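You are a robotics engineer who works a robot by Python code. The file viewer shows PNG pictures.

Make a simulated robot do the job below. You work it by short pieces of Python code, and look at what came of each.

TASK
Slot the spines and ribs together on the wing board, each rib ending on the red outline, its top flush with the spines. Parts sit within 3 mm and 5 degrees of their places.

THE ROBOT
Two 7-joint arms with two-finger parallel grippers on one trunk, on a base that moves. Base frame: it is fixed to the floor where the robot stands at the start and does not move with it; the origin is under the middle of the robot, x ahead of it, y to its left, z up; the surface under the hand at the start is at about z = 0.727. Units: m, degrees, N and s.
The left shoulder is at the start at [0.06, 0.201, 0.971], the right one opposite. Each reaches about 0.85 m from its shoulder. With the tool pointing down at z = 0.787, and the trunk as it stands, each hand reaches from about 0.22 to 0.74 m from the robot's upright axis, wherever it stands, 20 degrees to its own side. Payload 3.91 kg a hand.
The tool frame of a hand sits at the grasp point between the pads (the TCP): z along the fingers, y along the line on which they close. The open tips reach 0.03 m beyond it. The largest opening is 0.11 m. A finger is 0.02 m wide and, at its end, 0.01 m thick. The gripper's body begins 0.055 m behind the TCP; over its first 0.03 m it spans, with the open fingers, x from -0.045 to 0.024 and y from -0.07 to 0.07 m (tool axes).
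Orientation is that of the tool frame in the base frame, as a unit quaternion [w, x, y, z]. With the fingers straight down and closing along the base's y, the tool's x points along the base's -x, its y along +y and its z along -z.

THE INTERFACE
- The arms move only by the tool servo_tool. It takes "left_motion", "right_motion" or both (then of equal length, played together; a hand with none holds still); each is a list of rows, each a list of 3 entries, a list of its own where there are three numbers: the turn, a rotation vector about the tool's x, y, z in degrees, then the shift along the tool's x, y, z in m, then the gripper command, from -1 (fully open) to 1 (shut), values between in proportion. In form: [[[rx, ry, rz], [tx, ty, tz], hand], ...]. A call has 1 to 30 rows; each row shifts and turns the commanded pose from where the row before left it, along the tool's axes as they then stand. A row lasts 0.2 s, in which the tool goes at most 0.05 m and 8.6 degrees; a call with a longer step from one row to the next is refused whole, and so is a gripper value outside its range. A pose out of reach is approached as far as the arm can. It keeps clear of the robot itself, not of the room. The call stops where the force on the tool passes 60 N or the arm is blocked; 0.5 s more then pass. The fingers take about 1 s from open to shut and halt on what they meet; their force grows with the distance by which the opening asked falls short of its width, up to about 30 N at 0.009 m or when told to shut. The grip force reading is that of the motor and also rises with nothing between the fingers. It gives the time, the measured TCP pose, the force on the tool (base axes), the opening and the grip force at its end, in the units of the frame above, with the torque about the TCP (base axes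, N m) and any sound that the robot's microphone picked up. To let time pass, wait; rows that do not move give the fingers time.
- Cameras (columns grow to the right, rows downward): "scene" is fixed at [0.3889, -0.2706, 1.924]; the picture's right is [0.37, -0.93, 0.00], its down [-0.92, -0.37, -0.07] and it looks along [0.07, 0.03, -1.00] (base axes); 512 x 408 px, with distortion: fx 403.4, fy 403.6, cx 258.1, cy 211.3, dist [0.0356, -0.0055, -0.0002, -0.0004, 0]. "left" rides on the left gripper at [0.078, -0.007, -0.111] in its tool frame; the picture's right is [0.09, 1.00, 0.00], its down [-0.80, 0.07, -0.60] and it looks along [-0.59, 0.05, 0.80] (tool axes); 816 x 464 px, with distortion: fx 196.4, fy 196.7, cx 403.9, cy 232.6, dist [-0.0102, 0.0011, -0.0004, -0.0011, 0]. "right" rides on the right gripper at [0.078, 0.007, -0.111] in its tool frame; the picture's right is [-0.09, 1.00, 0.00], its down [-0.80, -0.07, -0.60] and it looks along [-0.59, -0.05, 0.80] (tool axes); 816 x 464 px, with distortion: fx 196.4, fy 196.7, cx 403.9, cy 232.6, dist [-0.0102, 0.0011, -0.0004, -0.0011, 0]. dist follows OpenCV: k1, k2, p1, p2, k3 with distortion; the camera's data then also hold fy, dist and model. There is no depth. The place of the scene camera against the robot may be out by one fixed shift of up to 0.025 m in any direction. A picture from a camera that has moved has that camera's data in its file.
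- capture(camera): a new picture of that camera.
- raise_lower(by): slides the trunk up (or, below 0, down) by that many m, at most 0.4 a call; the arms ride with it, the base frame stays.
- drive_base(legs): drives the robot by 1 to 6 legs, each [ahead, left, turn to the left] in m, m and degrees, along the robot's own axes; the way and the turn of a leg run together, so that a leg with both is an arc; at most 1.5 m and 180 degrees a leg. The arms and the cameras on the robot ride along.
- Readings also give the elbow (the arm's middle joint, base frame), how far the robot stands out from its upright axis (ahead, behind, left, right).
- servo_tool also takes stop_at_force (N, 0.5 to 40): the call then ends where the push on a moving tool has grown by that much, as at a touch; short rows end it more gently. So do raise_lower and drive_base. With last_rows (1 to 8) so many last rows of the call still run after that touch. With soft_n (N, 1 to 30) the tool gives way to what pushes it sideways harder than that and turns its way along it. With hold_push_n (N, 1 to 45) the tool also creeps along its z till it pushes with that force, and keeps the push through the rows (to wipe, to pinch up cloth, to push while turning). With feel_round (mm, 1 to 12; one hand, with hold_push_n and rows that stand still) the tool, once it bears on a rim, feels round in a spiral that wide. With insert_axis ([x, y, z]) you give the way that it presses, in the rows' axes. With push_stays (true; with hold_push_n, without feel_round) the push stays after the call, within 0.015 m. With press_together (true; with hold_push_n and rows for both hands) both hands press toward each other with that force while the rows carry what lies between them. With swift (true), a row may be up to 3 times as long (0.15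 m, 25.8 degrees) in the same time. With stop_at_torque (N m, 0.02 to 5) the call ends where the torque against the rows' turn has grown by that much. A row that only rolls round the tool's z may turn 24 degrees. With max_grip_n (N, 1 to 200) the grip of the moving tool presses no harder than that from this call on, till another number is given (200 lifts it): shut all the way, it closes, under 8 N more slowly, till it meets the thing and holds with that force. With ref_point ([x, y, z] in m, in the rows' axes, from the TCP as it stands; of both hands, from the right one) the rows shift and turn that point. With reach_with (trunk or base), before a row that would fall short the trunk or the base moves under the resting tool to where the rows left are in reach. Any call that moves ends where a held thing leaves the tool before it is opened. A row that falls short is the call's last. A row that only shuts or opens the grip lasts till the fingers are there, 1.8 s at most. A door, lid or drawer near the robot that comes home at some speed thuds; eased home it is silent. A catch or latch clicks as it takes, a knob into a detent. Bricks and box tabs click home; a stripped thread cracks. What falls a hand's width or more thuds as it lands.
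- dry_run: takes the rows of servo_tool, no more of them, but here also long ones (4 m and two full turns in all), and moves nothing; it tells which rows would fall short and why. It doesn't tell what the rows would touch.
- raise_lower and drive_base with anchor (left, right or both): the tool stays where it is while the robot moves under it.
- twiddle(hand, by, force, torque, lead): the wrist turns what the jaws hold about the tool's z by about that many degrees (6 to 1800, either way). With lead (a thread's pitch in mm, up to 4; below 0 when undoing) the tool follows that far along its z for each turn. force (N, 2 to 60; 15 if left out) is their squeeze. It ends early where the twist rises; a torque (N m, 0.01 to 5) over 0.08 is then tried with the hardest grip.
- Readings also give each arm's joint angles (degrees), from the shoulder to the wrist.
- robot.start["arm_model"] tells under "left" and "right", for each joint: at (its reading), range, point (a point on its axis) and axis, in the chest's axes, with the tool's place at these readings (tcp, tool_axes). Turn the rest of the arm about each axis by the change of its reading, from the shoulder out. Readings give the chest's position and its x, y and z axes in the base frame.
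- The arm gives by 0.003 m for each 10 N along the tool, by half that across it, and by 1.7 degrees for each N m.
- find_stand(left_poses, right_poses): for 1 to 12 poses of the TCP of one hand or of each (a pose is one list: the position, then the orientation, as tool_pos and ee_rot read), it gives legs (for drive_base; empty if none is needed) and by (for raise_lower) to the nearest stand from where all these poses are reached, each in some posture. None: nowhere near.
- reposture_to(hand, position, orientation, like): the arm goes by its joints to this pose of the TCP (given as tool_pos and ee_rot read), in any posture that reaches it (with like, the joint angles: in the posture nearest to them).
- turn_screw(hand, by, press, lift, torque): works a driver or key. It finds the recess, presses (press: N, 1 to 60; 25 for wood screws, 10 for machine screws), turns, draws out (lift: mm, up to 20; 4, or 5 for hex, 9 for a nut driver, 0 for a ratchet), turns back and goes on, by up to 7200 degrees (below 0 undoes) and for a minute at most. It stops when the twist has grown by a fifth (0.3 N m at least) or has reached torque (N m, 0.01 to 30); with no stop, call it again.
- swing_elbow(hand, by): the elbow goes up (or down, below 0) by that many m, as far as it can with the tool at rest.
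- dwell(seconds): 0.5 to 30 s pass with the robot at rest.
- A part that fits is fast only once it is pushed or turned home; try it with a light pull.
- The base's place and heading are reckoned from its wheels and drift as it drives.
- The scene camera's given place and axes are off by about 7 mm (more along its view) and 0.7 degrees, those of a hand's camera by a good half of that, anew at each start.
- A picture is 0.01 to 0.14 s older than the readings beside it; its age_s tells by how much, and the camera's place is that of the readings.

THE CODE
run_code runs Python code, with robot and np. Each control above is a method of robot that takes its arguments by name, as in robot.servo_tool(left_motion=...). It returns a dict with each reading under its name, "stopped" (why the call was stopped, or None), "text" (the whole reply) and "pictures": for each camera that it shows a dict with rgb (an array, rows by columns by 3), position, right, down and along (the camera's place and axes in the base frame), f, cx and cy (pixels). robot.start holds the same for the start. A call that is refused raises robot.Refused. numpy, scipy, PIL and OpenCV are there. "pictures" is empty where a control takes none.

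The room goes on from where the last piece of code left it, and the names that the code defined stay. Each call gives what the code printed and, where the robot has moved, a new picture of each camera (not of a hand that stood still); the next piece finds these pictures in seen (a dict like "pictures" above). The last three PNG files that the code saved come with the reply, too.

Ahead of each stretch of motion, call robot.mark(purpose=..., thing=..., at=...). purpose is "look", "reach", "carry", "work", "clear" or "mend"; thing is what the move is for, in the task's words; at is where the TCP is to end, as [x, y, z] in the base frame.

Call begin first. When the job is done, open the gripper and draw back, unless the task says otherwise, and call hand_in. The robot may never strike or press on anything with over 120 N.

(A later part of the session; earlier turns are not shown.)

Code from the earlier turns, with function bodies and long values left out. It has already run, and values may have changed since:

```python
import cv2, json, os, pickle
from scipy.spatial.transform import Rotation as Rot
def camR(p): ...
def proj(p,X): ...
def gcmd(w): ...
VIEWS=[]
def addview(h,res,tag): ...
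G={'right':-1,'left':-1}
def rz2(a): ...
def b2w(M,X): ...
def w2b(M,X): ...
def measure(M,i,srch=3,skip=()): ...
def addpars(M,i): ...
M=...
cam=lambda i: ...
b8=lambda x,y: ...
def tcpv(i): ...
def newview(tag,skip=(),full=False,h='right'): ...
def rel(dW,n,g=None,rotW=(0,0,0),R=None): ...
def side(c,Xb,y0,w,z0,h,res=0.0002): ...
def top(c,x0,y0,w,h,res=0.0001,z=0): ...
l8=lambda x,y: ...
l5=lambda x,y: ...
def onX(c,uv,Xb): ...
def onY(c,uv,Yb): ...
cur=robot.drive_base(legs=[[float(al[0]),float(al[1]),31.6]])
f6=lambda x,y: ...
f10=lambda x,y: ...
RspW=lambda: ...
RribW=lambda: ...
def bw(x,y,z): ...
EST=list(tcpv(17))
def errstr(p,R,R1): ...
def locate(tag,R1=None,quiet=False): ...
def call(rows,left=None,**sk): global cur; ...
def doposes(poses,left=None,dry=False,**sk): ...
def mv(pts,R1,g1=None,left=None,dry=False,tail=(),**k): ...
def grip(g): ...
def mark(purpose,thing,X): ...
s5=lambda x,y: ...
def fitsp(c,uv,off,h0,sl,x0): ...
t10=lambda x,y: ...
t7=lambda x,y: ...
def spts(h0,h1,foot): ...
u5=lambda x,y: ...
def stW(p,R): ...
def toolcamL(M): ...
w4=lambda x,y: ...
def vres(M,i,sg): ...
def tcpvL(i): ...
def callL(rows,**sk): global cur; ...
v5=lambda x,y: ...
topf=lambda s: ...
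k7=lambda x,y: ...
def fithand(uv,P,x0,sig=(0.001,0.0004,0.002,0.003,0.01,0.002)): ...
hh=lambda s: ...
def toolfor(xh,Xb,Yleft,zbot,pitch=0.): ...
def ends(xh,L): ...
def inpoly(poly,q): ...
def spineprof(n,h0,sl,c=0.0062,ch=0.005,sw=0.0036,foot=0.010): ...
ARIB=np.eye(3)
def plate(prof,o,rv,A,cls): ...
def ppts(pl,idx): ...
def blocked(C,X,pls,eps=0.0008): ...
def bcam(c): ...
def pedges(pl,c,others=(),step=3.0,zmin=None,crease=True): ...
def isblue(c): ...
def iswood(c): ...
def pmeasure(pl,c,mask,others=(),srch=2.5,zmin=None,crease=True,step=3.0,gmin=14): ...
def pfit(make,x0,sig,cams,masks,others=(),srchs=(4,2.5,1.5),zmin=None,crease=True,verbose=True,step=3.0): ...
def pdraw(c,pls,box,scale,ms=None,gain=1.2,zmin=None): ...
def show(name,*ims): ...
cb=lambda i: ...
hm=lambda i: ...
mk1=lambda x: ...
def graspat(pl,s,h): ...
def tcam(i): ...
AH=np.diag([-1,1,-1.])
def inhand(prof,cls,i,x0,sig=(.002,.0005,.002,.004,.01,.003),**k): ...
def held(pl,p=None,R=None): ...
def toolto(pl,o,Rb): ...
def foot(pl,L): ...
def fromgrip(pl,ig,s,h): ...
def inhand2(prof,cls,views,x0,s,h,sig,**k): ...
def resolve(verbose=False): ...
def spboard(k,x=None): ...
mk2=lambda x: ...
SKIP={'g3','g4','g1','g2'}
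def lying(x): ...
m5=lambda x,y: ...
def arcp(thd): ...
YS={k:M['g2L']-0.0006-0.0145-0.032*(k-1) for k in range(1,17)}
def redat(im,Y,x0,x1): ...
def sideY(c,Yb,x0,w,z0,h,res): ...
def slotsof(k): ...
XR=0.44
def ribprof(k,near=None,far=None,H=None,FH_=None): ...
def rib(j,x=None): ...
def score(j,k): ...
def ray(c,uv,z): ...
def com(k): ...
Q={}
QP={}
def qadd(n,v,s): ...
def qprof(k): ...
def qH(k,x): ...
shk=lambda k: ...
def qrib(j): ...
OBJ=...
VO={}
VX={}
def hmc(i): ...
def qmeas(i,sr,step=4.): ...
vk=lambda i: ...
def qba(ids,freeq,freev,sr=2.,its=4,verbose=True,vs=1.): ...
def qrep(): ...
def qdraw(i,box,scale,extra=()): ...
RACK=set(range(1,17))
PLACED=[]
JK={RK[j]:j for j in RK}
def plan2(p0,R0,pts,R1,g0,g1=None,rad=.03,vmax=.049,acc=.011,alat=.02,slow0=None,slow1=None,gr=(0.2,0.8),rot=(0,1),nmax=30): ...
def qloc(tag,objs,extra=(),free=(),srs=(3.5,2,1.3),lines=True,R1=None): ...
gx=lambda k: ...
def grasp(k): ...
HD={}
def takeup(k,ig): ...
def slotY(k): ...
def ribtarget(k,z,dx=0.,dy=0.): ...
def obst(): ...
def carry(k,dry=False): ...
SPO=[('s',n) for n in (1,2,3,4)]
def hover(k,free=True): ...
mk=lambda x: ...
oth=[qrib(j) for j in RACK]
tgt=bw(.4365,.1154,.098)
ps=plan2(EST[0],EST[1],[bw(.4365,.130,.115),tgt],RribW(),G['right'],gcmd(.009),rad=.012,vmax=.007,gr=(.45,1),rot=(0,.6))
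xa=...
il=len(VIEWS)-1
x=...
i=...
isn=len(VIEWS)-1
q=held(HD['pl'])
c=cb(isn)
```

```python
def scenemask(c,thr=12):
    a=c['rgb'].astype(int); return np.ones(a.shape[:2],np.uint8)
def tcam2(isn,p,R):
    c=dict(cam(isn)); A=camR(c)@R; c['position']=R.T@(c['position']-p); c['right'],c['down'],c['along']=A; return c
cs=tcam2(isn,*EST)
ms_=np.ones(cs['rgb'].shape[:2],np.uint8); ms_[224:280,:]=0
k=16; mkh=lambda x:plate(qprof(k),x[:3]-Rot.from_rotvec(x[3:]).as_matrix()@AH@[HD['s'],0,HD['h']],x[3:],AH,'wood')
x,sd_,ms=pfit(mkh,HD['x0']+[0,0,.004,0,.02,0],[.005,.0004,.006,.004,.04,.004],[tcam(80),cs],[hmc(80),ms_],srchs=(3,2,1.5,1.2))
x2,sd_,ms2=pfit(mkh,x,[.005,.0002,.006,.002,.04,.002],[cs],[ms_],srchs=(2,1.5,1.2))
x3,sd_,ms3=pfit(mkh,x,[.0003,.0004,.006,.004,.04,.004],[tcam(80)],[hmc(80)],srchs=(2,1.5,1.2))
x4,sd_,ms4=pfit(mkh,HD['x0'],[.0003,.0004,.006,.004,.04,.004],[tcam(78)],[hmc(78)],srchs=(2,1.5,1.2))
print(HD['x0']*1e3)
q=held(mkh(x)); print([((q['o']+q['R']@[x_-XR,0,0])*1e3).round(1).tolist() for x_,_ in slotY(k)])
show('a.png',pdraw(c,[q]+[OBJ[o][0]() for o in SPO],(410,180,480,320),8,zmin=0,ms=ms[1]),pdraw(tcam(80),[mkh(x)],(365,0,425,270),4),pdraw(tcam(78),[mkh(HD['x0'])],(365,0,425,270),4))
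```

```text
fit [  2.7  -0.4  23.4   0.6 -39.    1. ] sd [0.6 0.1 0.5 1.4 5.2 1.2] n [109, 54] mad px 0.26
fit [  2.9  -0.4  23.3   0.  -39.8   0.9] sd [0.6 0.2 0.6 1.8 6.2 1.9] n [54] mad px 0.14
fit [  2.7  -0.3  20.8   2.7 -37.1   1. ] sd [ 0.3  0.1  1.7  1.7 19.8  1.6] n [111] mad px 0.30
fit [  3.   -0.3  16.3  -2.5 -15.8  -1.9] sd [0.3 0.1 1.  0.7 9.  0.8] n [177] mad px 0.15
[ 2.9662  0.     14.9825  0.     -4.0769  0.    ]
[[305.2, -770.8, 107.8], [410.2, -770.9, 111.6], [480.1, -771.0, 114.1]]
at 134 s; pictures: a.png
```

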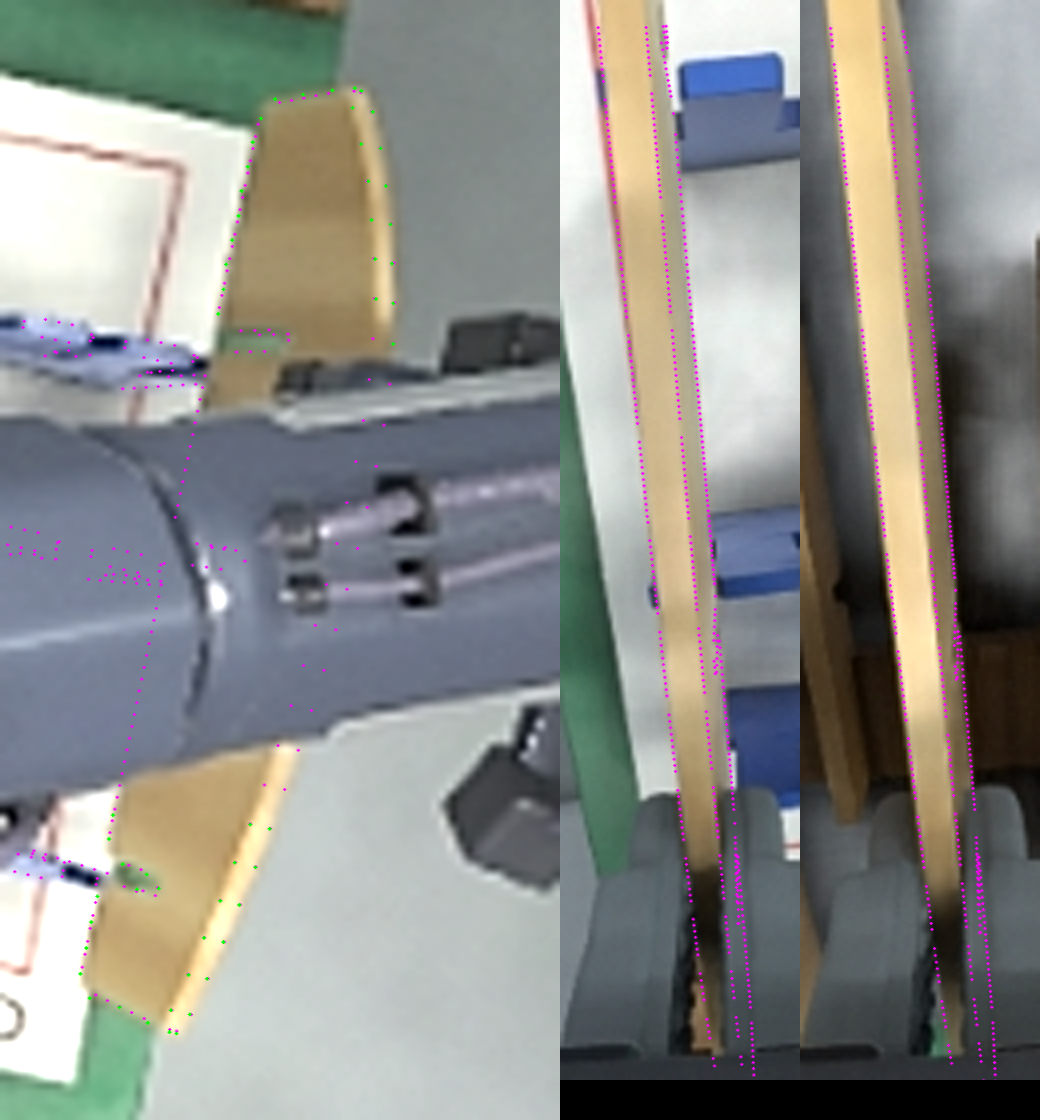

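```python
HD['pl']=mkh(x); HD['x']=x
def insert(k,dx=-.0002,dy=0.,F=7,over=.002,zto=None):
    z0=held(HD['pl'])['o'][2]; p1,R1=ribtarget(k,0,dx,dy); zt=-over if zto is None else zto
    za=max(min(z0-.006,qH(k,.405)),zt+.004)
    mark('carry','rib %d'%k,p1)
    L=z0-zt
    ps=plan2(EST[0],EST[1],[p1+[0,0,za],p1+[0,0,zt]],R1,1.,rad=.004,vmax=.012,acc=.006,slow1=(.005,.004),rot=(0,min(1,(z0-za+.004)/L)))
    doposes(ps,stop_at_force=F)
def seated(k,tag='in'):
    i=qloc('%s_k%d'%(tag,k),SPO+[('p',q) for q in PLACED],extra=lambda:[held(HD['pl'])])
    q=held(HD['pl']); print('   rib foot',[((q['o']+q['R']@[x_-XR,0,0])*1e3).round(1).tolist() for x_,_ in slotY(k)])
    return i
insert(16)
i=seated(16)
addview('scene',cur,'in_k16'); VIEWS[-1]['stand']=0; isn=len(VIEWS)-1
q=held(HD['pl'])
show('a.png',pdraw(cb(isn),[q]+[OBJ[o][0]() for o in SPO],(390,180,470,330),6,zmin=0),pdraw(cb(i),[q]+[OBJ[o][0]() for o in SPO],(300,0,600,280),3.5,zmin=0))
```

```text
t 138.5 rows 12 F [1.1 0.5 0.7] T [ 0.02  0.11 -0.03] w 0.0057 gf 29.9 j [ 62  40 -34  70  21  57 -72] chest 1.05
  v 82 in_k16 (851, 157, 0.31) [-0.5  1.2 -1.4 -0.2 -0.5  0. ]
    board [ 429.6 -771.   121.9] rot [-0.06  2.56 -0.05] vs reckoned [ 0.1 -0.7  1.2] sd [0.3 0.2 0.2 0.1 0.1 0.1]
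   rib foot [[299.1, -771.4, -0.1], [404.2, -771.6, -0.7], [474.1, -771.7, -1.0]]
at 139 s; pictures: scene, right, a.png
```

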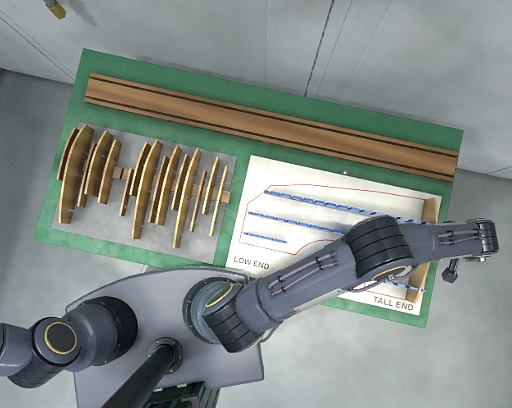

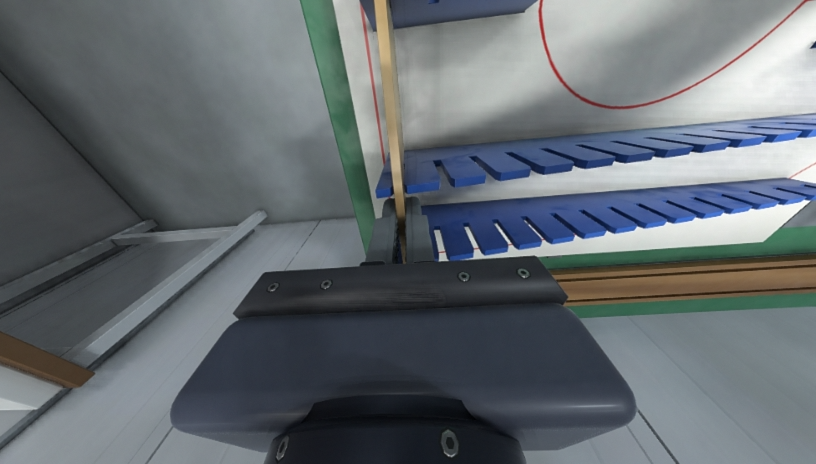

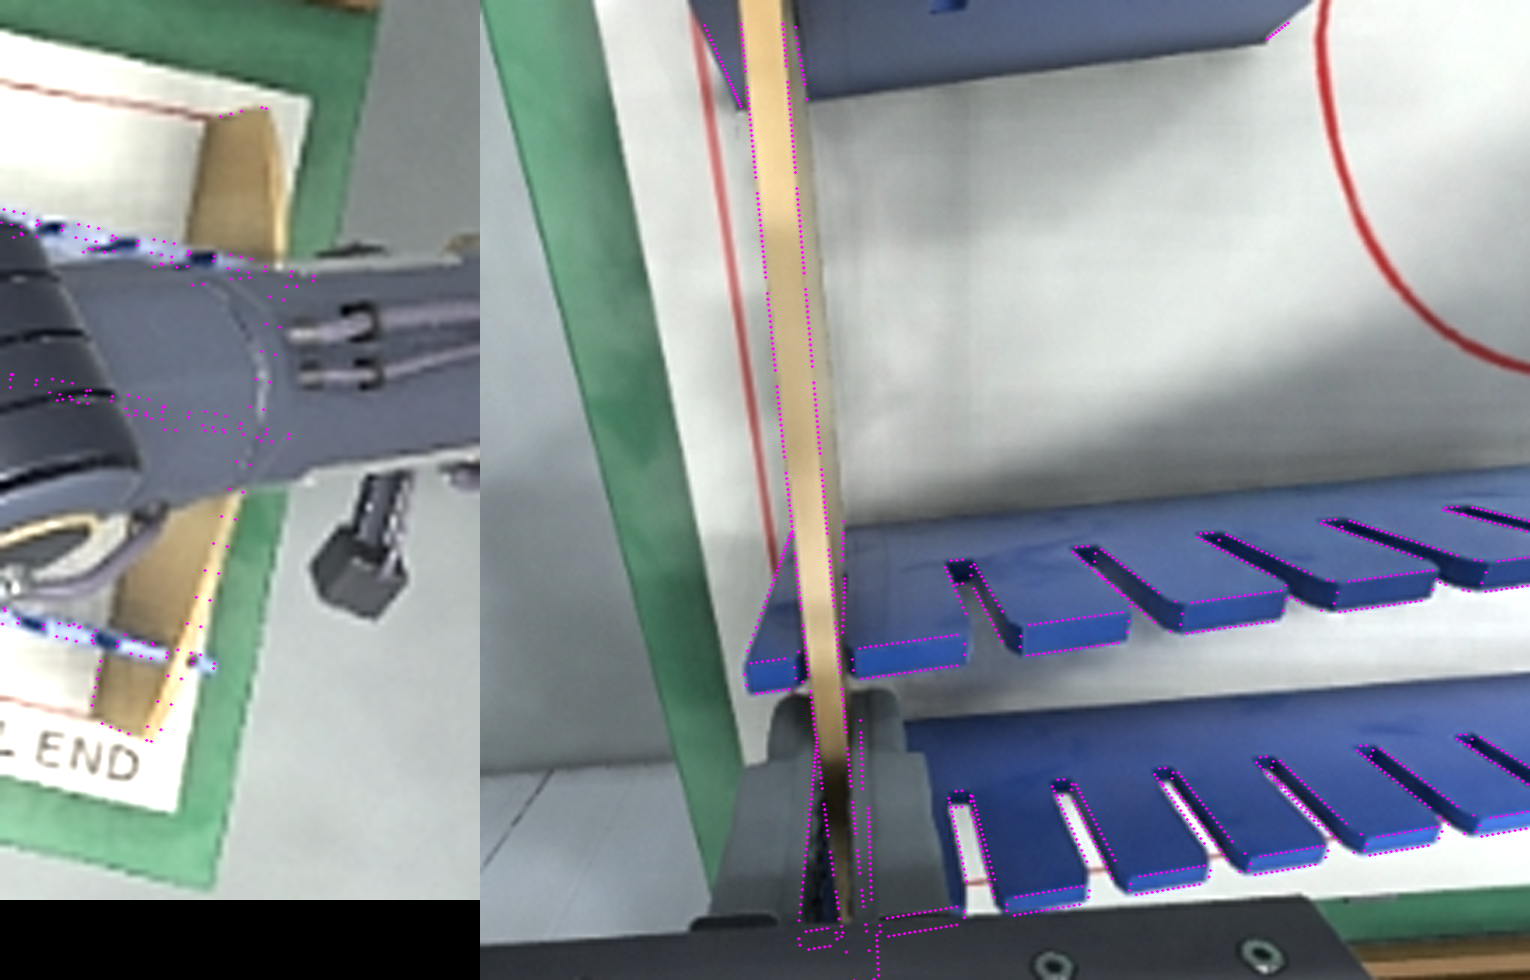

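```python
mark('work','rib 16',EST[0]-[0,0,.002])
doposes([(EST[0]-[0,0,d],EST[1],1.) for d in(.0012,.0024,.0032)],stop_at_force=7)
i=seated(16,'press')
```

```text
t 139.9 rows 3 F [ 0.7 -0.5 -0.6] T [ 0.02 -0.04 -0.02] w 0.0057 gf 29.6 j [ 62  40 -34  70  21  57 -71] chest 1.0499
    ["stopped in row 3 (right hand): the force on the tool changed by as much as was asked; the commanded pose now lies on the row's line, as far along as t"]
  v 84 press_k16 (852, 155, 0.32) [-1.3  1.  -1.5 -0.2 -0.8 -0.1]
    board [ 429.7 -771.   121.6] rot [-0.11  2.59 -0.04] vs reckoned [0.1 0.  2.9] sd [0.3 0.2 0.2 0.1 0.1 0.1]
   rib foot [[299.1, -771.5, -0.3], [404.2, -771.7, -1.0], [474.1, -771.8, -1.4]]
at 140 s; pictures: scene
```

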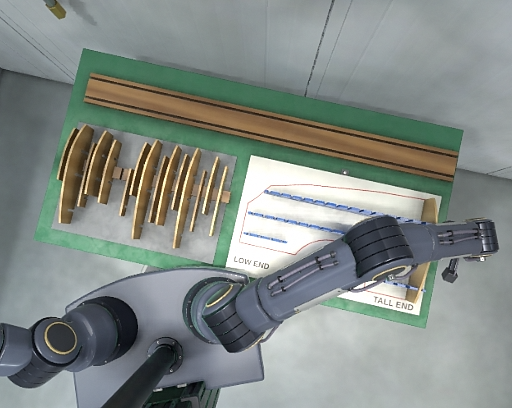

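```python
t=tcam(72)
def rayx(c,uv,x):
    K=np.array([[c['f'],0,c['cx']],[0,c['fy'],c['cy']],[0,0,1]]); xy=cv2.undistortPoints(np.array(uv,float).reshape(-1,1,2),K,np.array(c['dist'],float)).reshape(-1,2)
    d=np.c_[xy,np.ones(len(xy))]@camR(c); return c['position']+d*((x-c['position'][0])/d[:,0])[:,None]
uv=np.array([(595,695),(587,760),(562,770),(548,840),(535,910),(675,692),(690,755),(707,762),(714,835),(722,905)])/3.5+[220,0]
print((rayx(t,uv,.01)*1e3).round(1)[:,1:].tolist())
def addplaced(k):
    for a,s_ in (('px',.0007),('py',.0007),('pz',.0015),('pl',.01),('pp',.008),('pw',.004)): qadd(a+str(k),0.,s_)
    OBJ[('p',k)]=((lambda k=k:plate(qprof(k),[XR+Q['px%d'%k],YS[k]+Q['py%d'%k],Q['pz%d'%k]],[Q['pl%d'%k],Q['pp%d'%k],Q['pw%d'%k]],ARIB,'wood')),[a+str(k) for a in('px','py','pz','pl','pp','pw')]+shk(k))
    PLACED.append(k)
gx=lambda k:float(np.clip(com(k)[0],.4235,.455))
def release(k):
    mark('clear','rib %d'%k,EST[0]); grip(gcmd(.013)); addplaced(k)
def reach(k):
    j=JK[k]; pl=qrib(j); X=gx(k); top_=Q['rkZ']+qH(k,X); p0=w2b(M,EST[0])
    tgt=bw(X,pl['o'][1],top_+.032+.012)
    z1=qH(k+1,.435)+.032+.016; z2=top_+.032+.028
    ps=plan2(EST[0],EST[1],[bw(p0[0],p0[1],z1),bw(X,pl['o'][1],z2),tgt],RribW(),G['right'],gcmd(.018),rad=[.016,.03],slow0=(.01,.015),gr=(.2,.6),rot=(.15,.7))
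    mark('reach','rib %d'%k,tgt); doposes(ps)
    i=qloc('hover_r%d'%k,[('r',a) for a in RACK]+(SPO if pl['o'][1]<0.06 else []),srs=(4.5,2.5,1.3))
    mk=lambda x:plate(qprof(k),x[:3],x[3:],ARIB,'wood'); x0=np.r_[pl['o'],Q['l%d'%j],0,Q['rkpsi']+Q['w%d'%j]]
    x,_,_=pfit(mk,x0,[.003,.002,.0005,.02,.002,.01],[cb(i)],[hmc(i)],[qrib(a) for a in RACK if a!=j],srchs=(3,1.5),zmin=-.003,verbose=False)
    print('   rib in rack, off by',((x-x0)*1e3).round(1)); return i
release(16); i=reach(15)
show('a.png',qdraw(i,(100,0,716,300),2.5))
```

```text
[[-8.6, 29.6], [-8.5, 2.2], [-13.0, -0.7], [-13.2, -21.8], [-13.2, -38.0], [9.2, 28.0], [11.2, 1.3], [14.2, -1.6], [13.8, -23.4], [13.7, -39.3]]
t 140.7 rows 1 F [ 0.   0.1 -0.3] T [-0.01  0.    0.  ] w 0.0125 gf 0.0 j [ 62  40 -34  70  21  56 -72] chest 1.0499
t 145.7 rows 20 F [-1.   0.7  0. ] T [-0.02  0.03  0.03] w 0.0177 gf 0.1 j [-43  42 -31 118   2  30  39] chest 1.0496
  v 85 hover_r15 (1833, 169, 0.22) [-0.5 -0.2  0.6  0.7  0.1 -0.6]
    board [423.2 -94.5 136.8] rot [ 0.06 -0.59  0.04] vs reckoned [-0.3  0.6  0.3] sd [0.3 0.1 0.1 0.  0.1 0. ]
   rib in rack, off by [4.7 1.1 0.  9.8 0.  2. ]
at 146 s; pictures: scene, right, a.png
```

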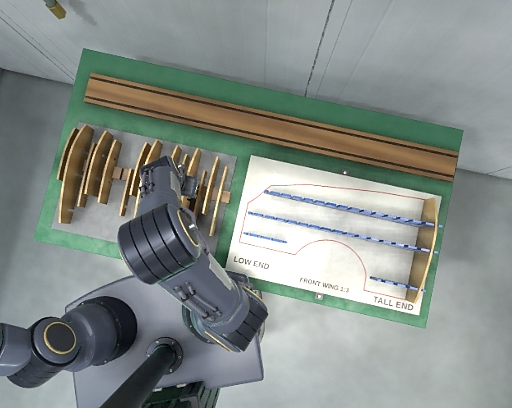

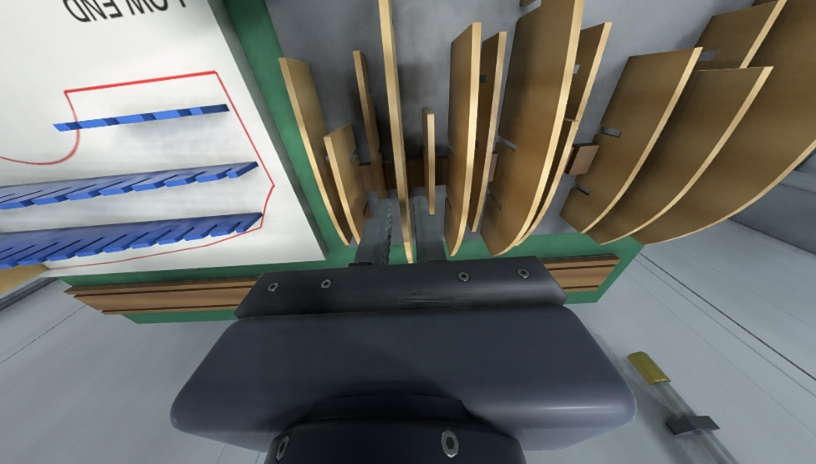

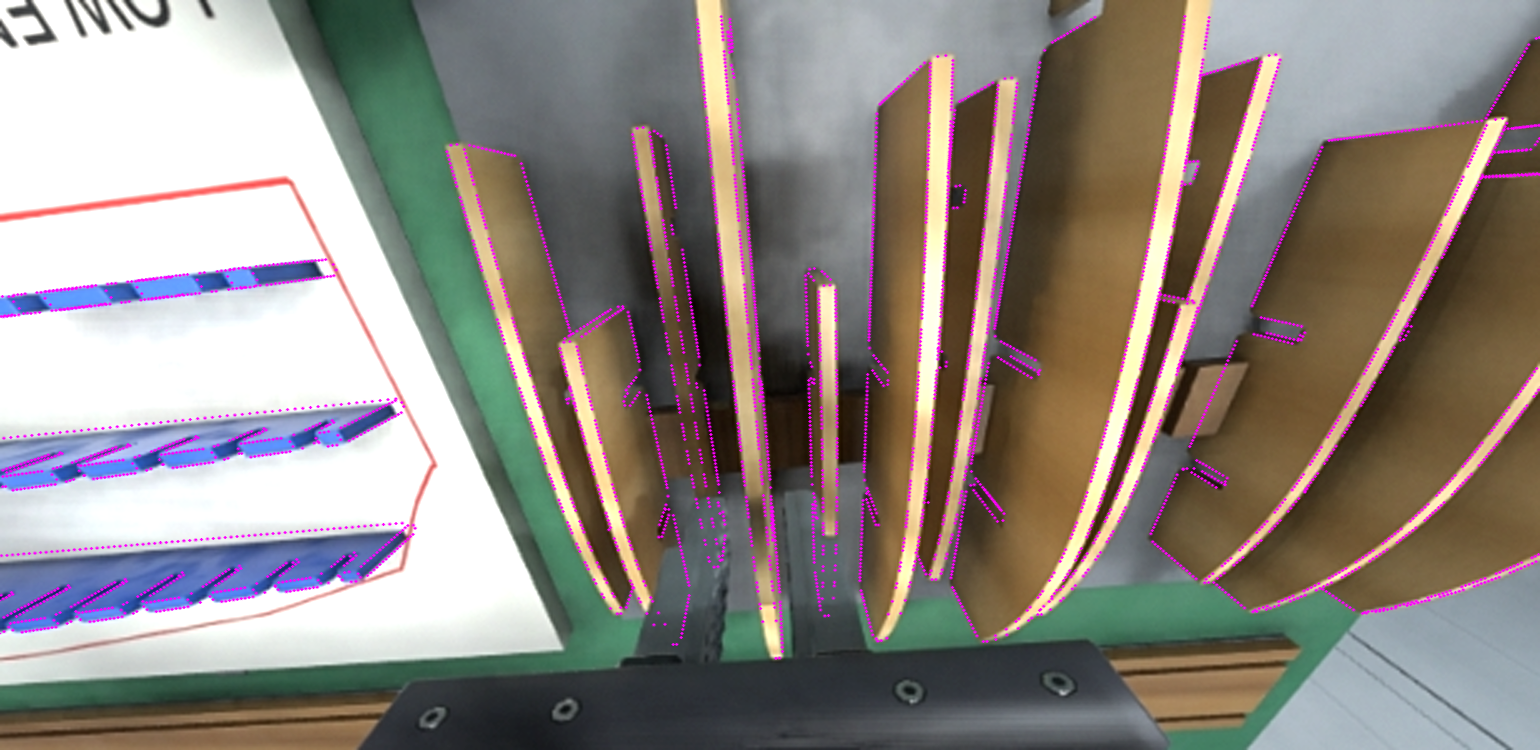

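```python
p,R=tcpv(72); pb=w2b(M,p)
a=sideY(cam(73),pb[1]+.012,pb[0]-.05,.1,pb[2]+.07,.115,.00012)
p,R=tcpv(78); pb=w2b(M,p)
b=sideY(cam(79),pb[1]+.015,pb[0]-.05,.1,pb[2]+.07,.115,.00012)
def grid(a):
    a=np.clip(np.array(a)*1.6,0,255).astype(np.uint8).copy()
    for x in range(-40,41,10): cv2.line(a,(int((x+50)/.12),0),(int((x+50)/.12),a.shape[0]),(255,0,255) if x in(-10,10) else (255,255,0),1)
    for z in range(-30,61,10): cv2.line(a,(0,int((70-z)/.12)),(a.shape[1],int((70-z)/.12)),(255,0,255) if z==0 else (255,255,0),1)
    return a
show('a.png',grid(a),grid(b))
```

```text
at 146 s; pictures: a.png
```

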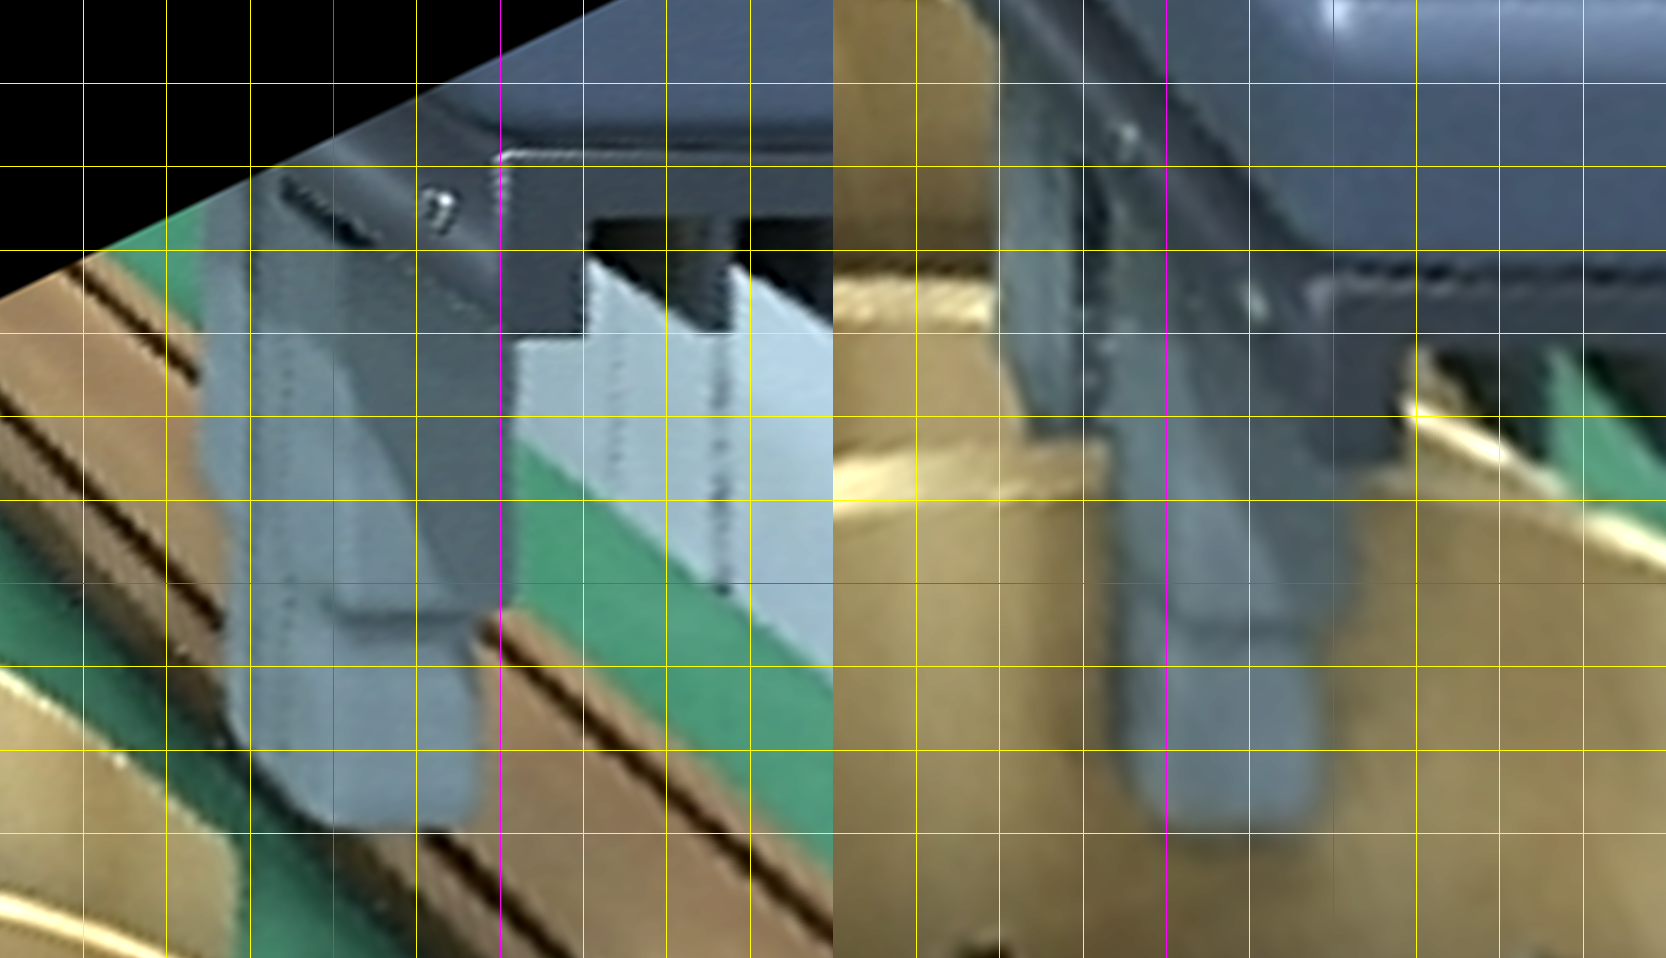

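```python
gx=lambda k:float(np.clip(com(k)[0],.425,.455))
gh=lambda k:max(qH(k,gx(k))-.014,.0515)
def grasp(k):
    j=JK[k]; pl=qrib(j); X=gx(k); h=gh(k)
    tgt=bw(X,pl['o'][1]-Q['l%d'%j]*h,pl['o'][2]+h)
    mark('reach','rib %d'%k,tgt)
    ps=plan2(EST[0],EST[1],[tgt+[0,0,(EST[0][2]-tgt[2])*.72],tgt],RribW(),G['right'],rad=.01,vmax=.022,rot=(0,.35))
    doposes(ps+[(ps[-1][0],ps[-1][1],1.)])
    oth=[('r',a) for a in RACK if a!=j]; sp=SPO if pl['o'][1]<0.06 or len(RACK)<6 else []
    i=qloc('grip_r%d'%k,oth+sp,extra=[pl],srs=(4,2.5,1.3))
    addview('left',cur,'grip_r%d'%k); il=len(VIEWS)-1; addpars(M,il); VO[il]=oth; VX[il]=[pl]
    if oth:
        for sr in (3,2,1.3): measure(M,il,2.5,skip=SKIP); qmeas(il,sr); qba([il],[],[il],sr,verbose=False)
    mk=lambda x:plate(qprof(k),x[:3],x[3:],ARIB,'wood'); x0=np.r_[pl['o'],Q['l%d'%j],0,Q['rkpsi']+Q['w%d'%j]]
    x,s_,ms=pfit(mk,x0,[.002,.002,.0005,.02,.002,.01],[cb(i),cb(il)],[hmc(i),hmc(il)],[qrib(a) for a in RACK if a!=j],srchs=(3,1.5),zmin=-.003,verbose=False)
    print('   rib in rack, off by',((x-x0)*1e3).round(1),'sdx %.1f'%(s_[0]*1e3),[len(m[0]) for m in ms])
    takeup(k,i); return i,il,pl
def takeup(k,ig):
    j=JK[k]; pl=qrib(j); s=gx(k)-XR; h=(qH(k,gx(k))+gh(k)-.03)/2
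    x0=fromgrip(pl,ig,s,h); print('   in hand',(x0*1e3).round(1)); x0[[1,3,5]]=[-.0003,0,0]
    HD.update(k=k,s=s,h=h,x0=x0,ig=ig); RACK.discard(j); HD['pl']=mkh(x0)
mkh=lambda x:plate(qprof(HD['k']),x[:3]-Rot.from_rotvec(x[3:]).as_matrix()@AH@[HD['s'],0,HD['h']],x[3:],AH,'wood')
def carry(k,dry=False,CL=.030,HV=.022):
    p0,R0=EST; o=held(HD['pl'])['o']; Yj=o[1]
    zt=max([z for y,z in obst() if YS[k]-.004<y<Yj and y>-.25]+[0.03]); zh=qH(k,.405)+HV
    z1=zt+CL; z2=zh+.010; p1,R1=ribtarget(k,zh); off=w2b(M,p0)-o; bx=.045 if k>=13 else .0
    Bp=lambda x,y,z:b2w(M,np.array([x,y,z])+off)
    pts=[Bp(o[0],Yj,max(z1,min(z2,z1+.02)))]; rad=[.03]
    if bx: pts+=[Bp(XR+bx,min(-.24,Yj-.12),max(z1,z2-.015)),Bp(XR+bx,-.45,max(z1,z2-.01))]; rad+=[.1,.1]
    pts+=[Bp(XR,YS[k],max(z1,z2)),p1]; rad+=[.025]
    ps=plan2(p0,R0,pts,R1,1.,rad=rad,slow0=(.012,.012),rot=(.2,.8))
    c=np.array([held(HD['pl'],p,R)['o'] for p,R,_ in [(p0,R0,1)]+ps]); d=np.concatenate([np.linspace(a,b,20) for a,b in zip(c[:-1],c[1:])])
    cl=min([q[2]-z for y,z in obst() for q in d[np.abs(d[:,1]-y)<.012]]); print('   rows',len(ps),'least clearance %.1f mm'%(cl*1e3))
    if dry: print((c*1e3).round(0).astype(int).tolist()); return doposes(ps,dry=True)
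    assert cl>.01
    mark('carry','rib %d'%k,ribtarget(k,0)[0]); doposes(ps)
i,il,pl=grasp(15)
show('a.png',qdraw(i,(250,0,566,280),3,[pl]),qdraw(il,(0,0,300,240),3,[pl]))
carry(15,dry=True)
```

```text
t 147.8 rows 6 F [-0.4  0.5 -0.2] T [ 0.04 -0.08  0.03] w 0.0056 gf 29.8 j [-36  52 -26 117   4  21  36] chest 1.0496
  v 86 grip_r15 (1528, 162, 0.24) [-1.   1.3  1.4 -0.5 -1.1 -0.4]
    board [424.6 -95.3  78.5] rot [-0.15 -0.08  0.05] vs reckoned [-0.4 -0.3  0. ] sd [0.3 0.1 0.1 0.  0.1 0. ]
   rib in rack, off by [ 0.9 -0.7 -0.1 -2.3  0.5 -0.5] sdx 0.2 [121, 54]
   in hand [-0.4  0.3  8.  -2.3  1.4  0.7]
   rows 22 least clearance 19.9 mm
[[440, -96, -17], [440, -96, -9], [440, -96, 5], [440, -96, 30], [440, -96, 65], [440, -97, 97], [444, -108, 115], [452, -135, 120], [464, -172, 121], [475, -218, 123], [482, -266, 125], [485, -314, 126], [485, -363, 127], [484, -411, 129], [480, -459, 130], [475, -507, 132], [469, -555, 133], [461, -603, 135], [454, -650, 137], [448, -689, 138], [443, -718, 139], [441, -735, 136], [440, -739, 130]]
every row is in reach
at 148 s; pictures: scene, right, a.png
```

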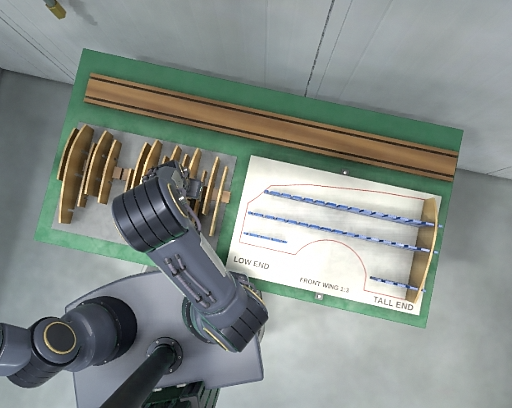

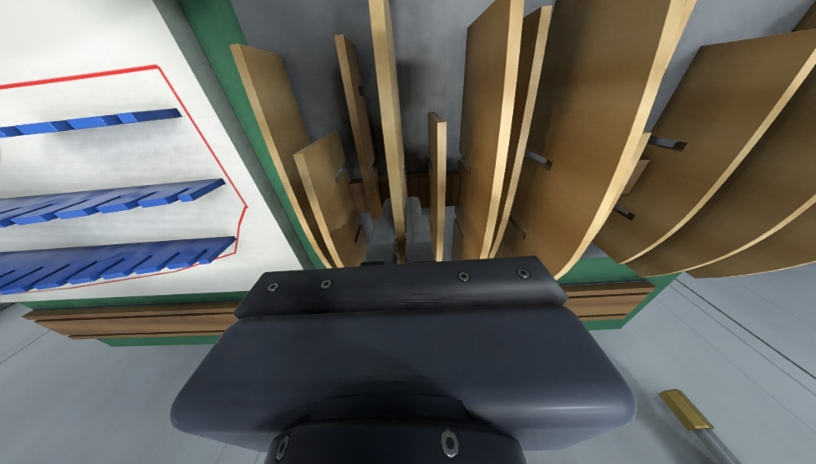

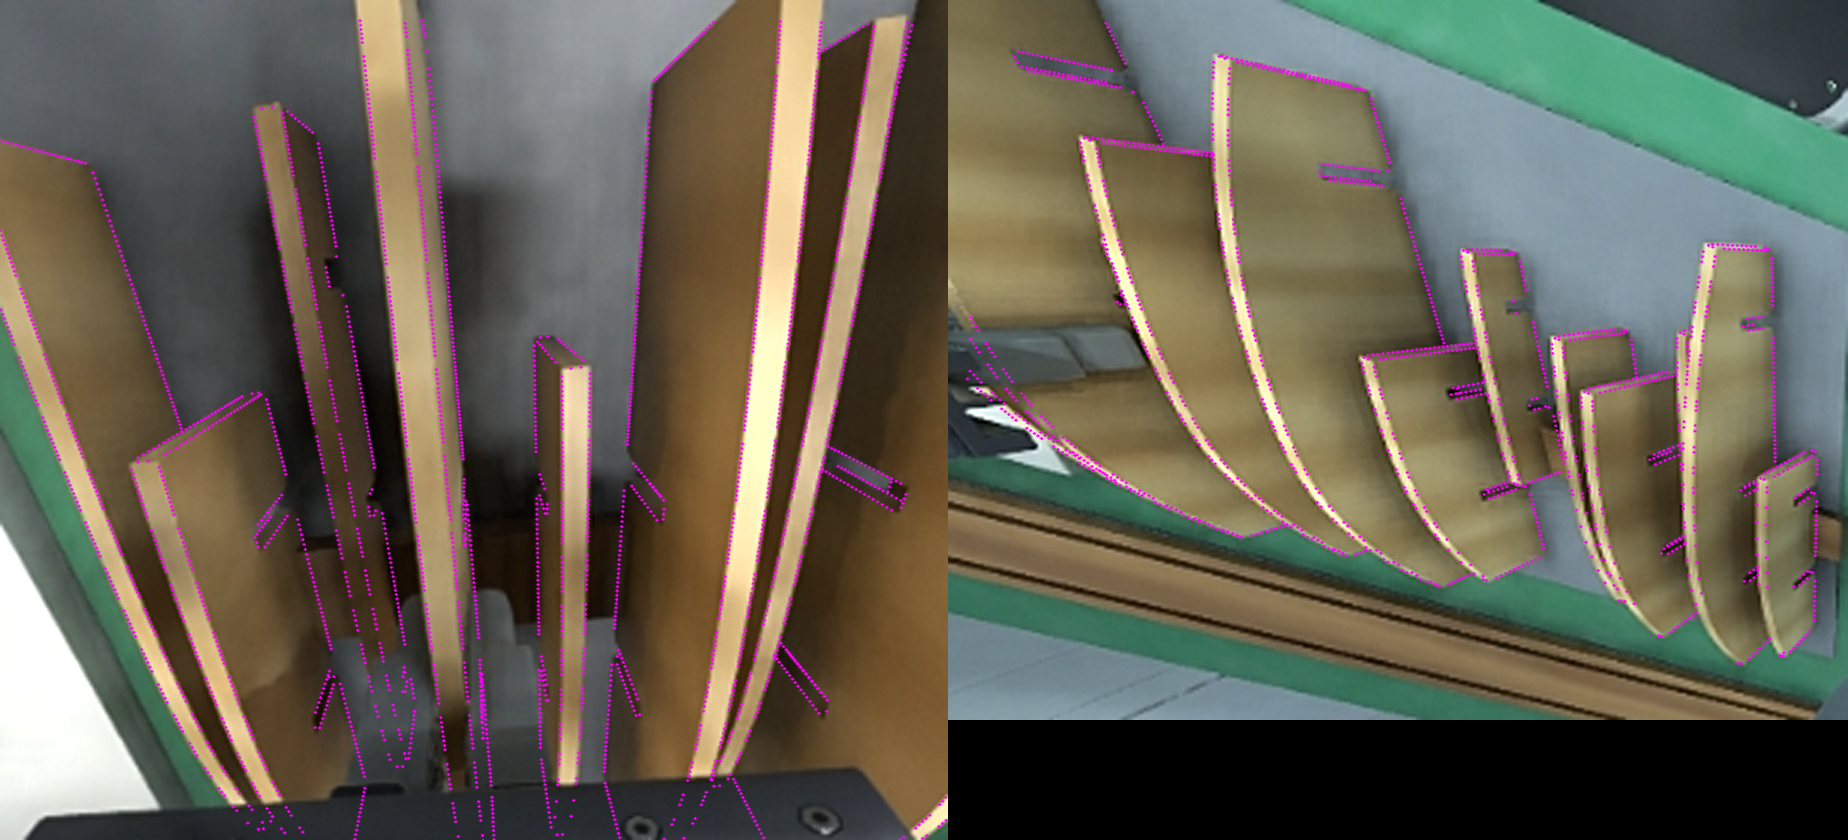

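```python
def armmask(c):
    a=c['rgb'].astype(float); mx=a.max(2); mn=a.min(2)
    arm=((mx<150)&((mx-mn)<38)&(a[...,2]>=a[...,0]-4)&(a[...,1]<a[...,2]+8)).astype(np.uint8)
    arm=cv2.morphologyEx(arm,cv2.MORPH_OPEN,np.ones((4,4),np.uint8)); return (1-cv2.dilate(arm,np.ones((3,3),np.uint8))).astype(np.uint8)
def intool(pl,p,R):
    q=dict(pl); q['o']=R.T@(b2w(M,pl['o'])-p); q['R']=R.T@rz2(M['bpsi'])@pl['R']; return q
def hover(k):
    fr=[a+str(n) for a in('sy','sl') for n in (1,2,3,4)]+[a+str(q) for q in PLACED[-2:] for a in('px','py','pz','pl','pp','pw')]
    i=qloc('hover_k%d'%k,SPO+[('p',q) for q in PLACED],extra=lambda:[held(HD['pl'])],free=fr)
    print('   ',{n:round(Q[n]*1e3,1) for n in fr})
    addview('scene',cur,'hover_k%d'%k); VIEWS[-1]['stand']=0; isn=len(VIEWS)-1
    cs=tcam2(isn,*EST); am=armmask(cs); oth=[intool(OBJ[o][0](),*EST) for o in VO[i]]
    e=com(k)[0]-gx(k); res=[]
    for sl in (0,.005,.011,.018,.027):
        x,s_,ms=pfit(mkh,HD['x0']+[0,0,sl,0,sl*e*210,0],[.001,.0003,.005,.003,.004+abs(e)*1.5,.003],[tcam(i),cs],[hmc(i),am],oth,srchs=(2.5,1.5,1.2),verbose=False)
        pl=mkh(x); sc=[float(np.exp(-.5*(((proj(c,ppts(pl,m[0]))-m[1])*m[2]).sum(1)/.3)**2).sum()) if len(m[0]) else 0 for c,m in zip([tcam(i),cs],ms)]
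        res.append((sc[0]+2*sc[1],sl,x,s_,np.round(sc)))
    res.sort(key=lambda r:-r[0])
    for r in res[:3]: print('    slip',((r[2]-HD['x0'])*1e3).round(1),'sd',(r[3]*1e3).round(1)[[0,2,4]],r[4],r[1])
    HD['x']=res[0][2]; HD['pl']=mkh(HD['x']); HD['hv']=(i,isn); q=held(HD['pl'])
    print('   rib foot',[((q['o']+q['R']@[x_-XR,0,0])*1e3).round(1).tolist() for x_,_ in slotY(k)],'slots',(np.array(slotY(k))*1e3).round(1).tolist())
    uv=proj(cb(isn),ppts(q,np.array([[a,0,0] for a in range(len(q['prof']))]))); x0,y0=(uv.min(0)-10).astype(int); x1,y1=(uv.max(0)+10).astype(int); pls=[OBJ[o][0]() for o in VO[i]]+[q]
    show('a.png',pdraw(cb(isn),[q],(x0,y0,min(x1,511),y1),7,zmin=0),pdraw(cb(i),pls,(250,0,566,280),3.5,zmin=0))
    return i
carry(15)
if not cur['stopped']: hover(15)
```

```text
rows 22 least clearance 19.9 mm
t 152.8 rows 22 F [-0.7  4.3  1.8] T [ 0.49  0.05 -0.09] w 0.0082 gf 30.1 j [ 49  29 -49  76  24  66 -74] chest 1.0502
  v 88 hover_k15 (780, 202, 0.27) [-1.8 -0.2  0.9 -0.9 -0.9 -0.3]
    board [ 424.4 -739.1  223. ] rot [ 1.36  0.11 -0.23] vs reckoned [-0.2 -0.7 -1.7] sd [0.6 0.3 0.3 0.1 0.2 0.2]
    {'sy1': -0.7, 'sy2': -0.8, 'sy3': 0.3, 'sy4': -0.5, 'sl1': -9.2, 'sl2': -21.5, 'sl3': -5.3, 'sl4': -6.2, 'px16': -0.0, 'py16': -0.3, 'pz16': 0.0, 'pl16': 5.2, 'pp16': 0.6, 'pw16': 1.8}
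    slip [  -0.1   -0.    30.    -0.4 -105.7    5.9] sd [ 0.8  1.4 11.9] [16. 10.] 0.027
    slip [  -0.8    0.2   23.4    0.4 -105.4    5.3] sd [ 0.8  1.5 11.8] [18.  6.] 0.018
    slip [  0.    0.4  21.8   1.5 -51.9   4.6] sd [ 1.   1.8 23.9] [17.  1.] 0.011
   rib foot [[309.2, -735.0, 85.6], [413.7, -736.2, 96.3], [483.3, -737.1, 103.4]] slots [[299.8, -739.0], [404.9, -739.3], [474.8, -739.2]]
at 153 s; pictures: scene, right, a.png
```

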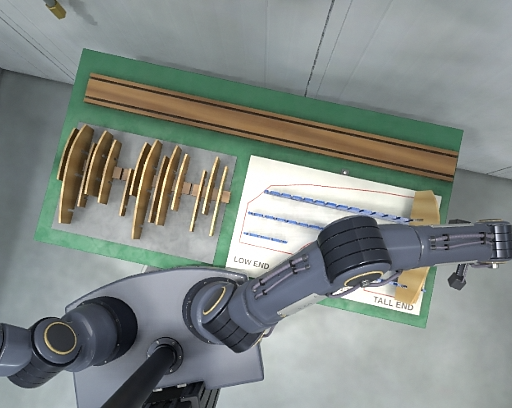

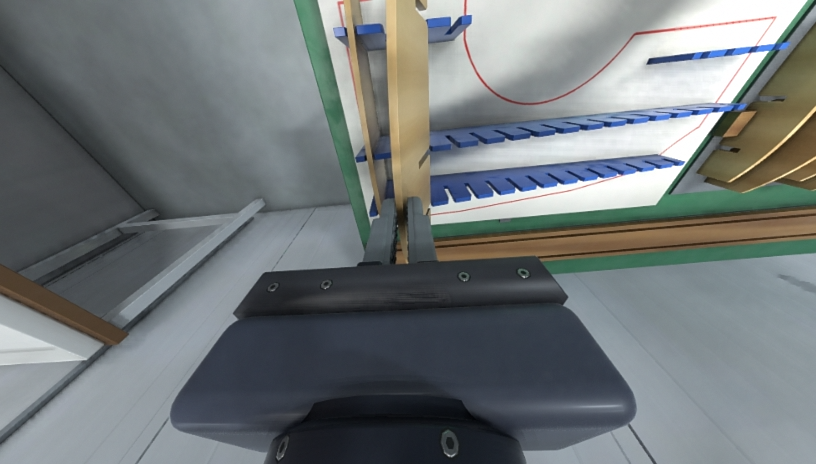

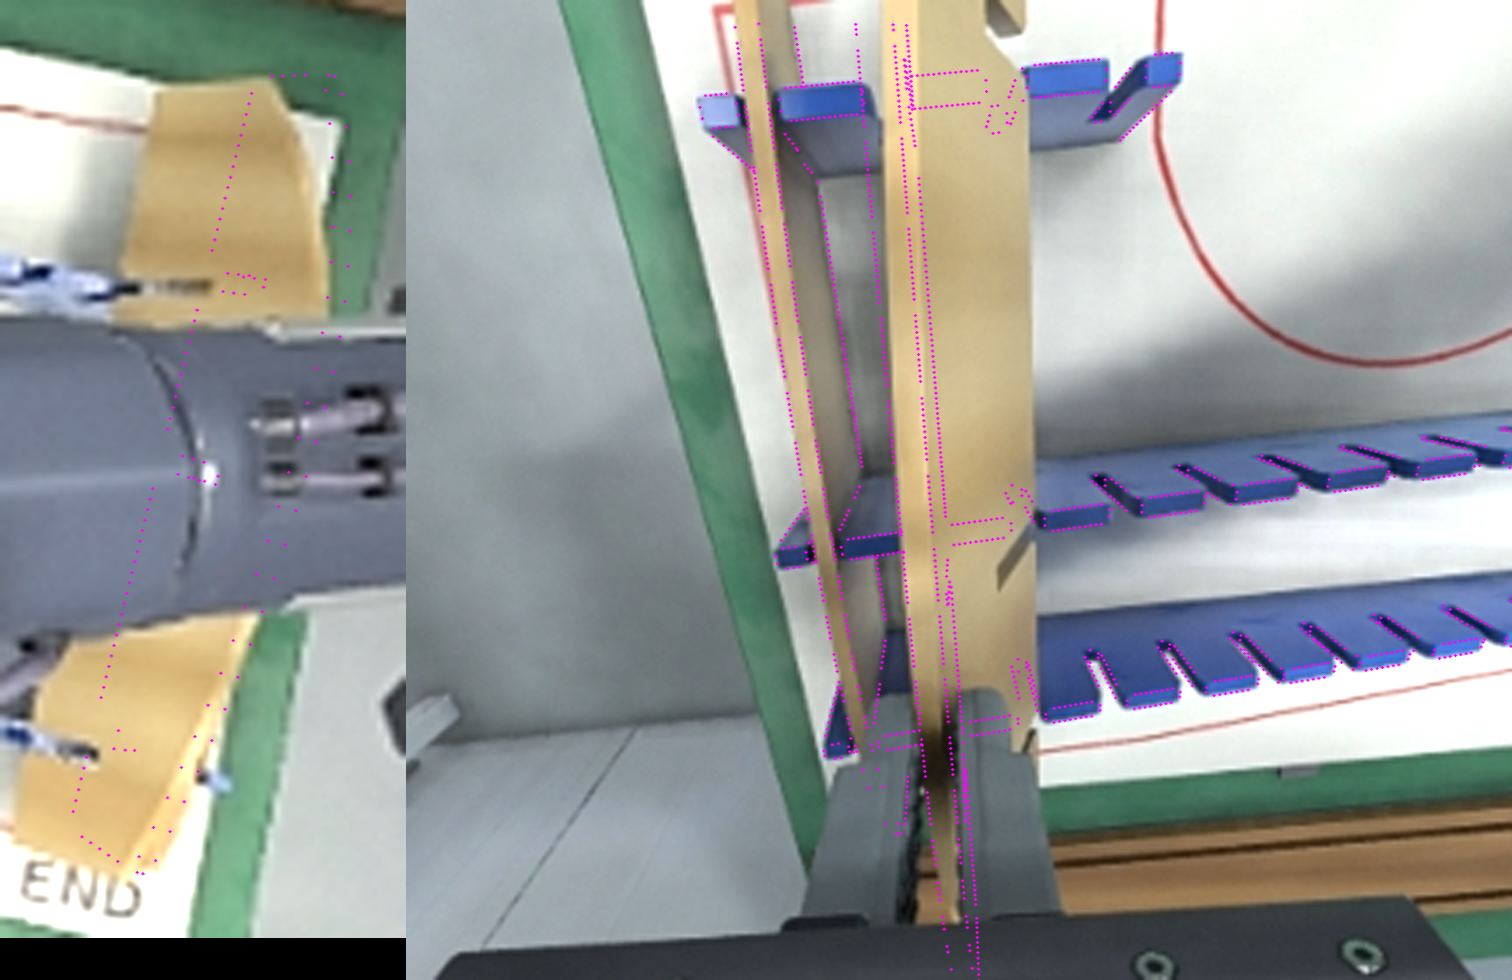

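```python
i,isn=HD['hv']; k=15
mk=lambda x:plate(qprof(k),x[:3],x[3:],ARIB,'wood')
cs=cb(isn); am=armmask(cs); oth=[OBJ[o][0]() for o in VO[i]]
best=[]
for Y0,z0,ro,pi in[(-.705,.10,.30,-.05),(-.70,.105,.36,-.05),(-.705,.10,.3,-.1),(-.71,.10,.26,-.08),(-.70,.1,.34,-.12)]:
  for X0 in (.44,.448):
    x,s_,ms=pfit(mk,[X0,Y0,z0,ro,pi,0],[.01,.01,.01,.1,.1,.05],[cb(i),cs],[hmc(i),am],oth,srchs=(7,4,2.5,1.5,1.2),verbose=False); pl=mk(x)
    sc=[float(np.exp(-.5*(((proj(c,ppts(pl,m[0]))-m[1])*m[2]).sum(1)/.3)**2).sum()) if len(m[0]) else 0 for c,m in zip([cb(i),cs],ms)]
    best.append((sum(sc),x,sc))
best.sort(key=lambda r:-r[0])
for b in best[:4]: print((b[1]*1e3).round(1),np.round(b[2]))
XT=best[0][1]; pl=mk(XT)
print([((pl['o']+pl['R']@[x_-XR,0,0])*1e3).round(1).tolist() for x_,_ in slotY(k)],'top',((pl['o']+pl['R']@[HD['s'],0,qH(k,.425)])*1e3).round(1))
print('in hand',(fromgrip(pl,i,HD['s'],HD['h'])*1e3).round(1),(HD['x0']*1e3).round(1))
show('a.png',pdraw(cs,[pl],(385,180,455,315),7,zmin=0),pdraw(cb(i),oth+[pl],(300,0,540,280),3.5,zmin=0))
for n in (8,10,45,47,51,54,64,66): print(n,VIEWS[n]['tag'],errstr(*tcpv(n),RspW()))
```

```text
[ 439.7 -707.2   96.7  309.3    4.7   -3. ] [153.  49.]
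[ 439.7 -707.2   96.7  309.4    4.9   -3. ] [153.  49.]
[ 439.7 -707.2   96.7  309.4    5.    -3. ] [153.  49.]
[ 439.7 -707.2   96.7  309.4    4.8   -3. ] [152.  49.]
[[299.6, -706.9, 97.4], [404.6, -707.1, 96.9], [474.6, -707.3, 96.5]] top [ 425.2 -740.4  200.7]
in hand [  -0.8    4.4   43.3 -285.6    3.4   -1.2] [-0.4 -0.3  8.   0.   1.4  0. ]
8 hover_g3 board [ 344.7 -337.5   79.5] rot [0.08 0.06 0.21]
10 in_g3 board [ 344.9 -339.    56. ] rot [ 0.25 -0.02  0.21]
45 hover_g4 board [ 301.  -722.2   87.9] rot [-0.01 -0.2   0.36]
47 in_g4 board [ 299.5 -723.    71.6] rot [ 0.25 -0.24 -0.13]
51 hover_g1 board [ 475.5 -578.1   80.1] rot [ 0.26  0.29 -0.08]
54 try_g1 board [ 475.2 -578.4   61. ] rot [ 0.38 -0.06 -0.03]
64 hover_g2 board [ 405.4 -569.3   85.6] rot [ 0.26  0.34 -0.05]
66 in_g2 board [ 405.  -569.7   63. ] rot [-0.01  0.3   0.02]
at 153 s; pictures: a.png
```

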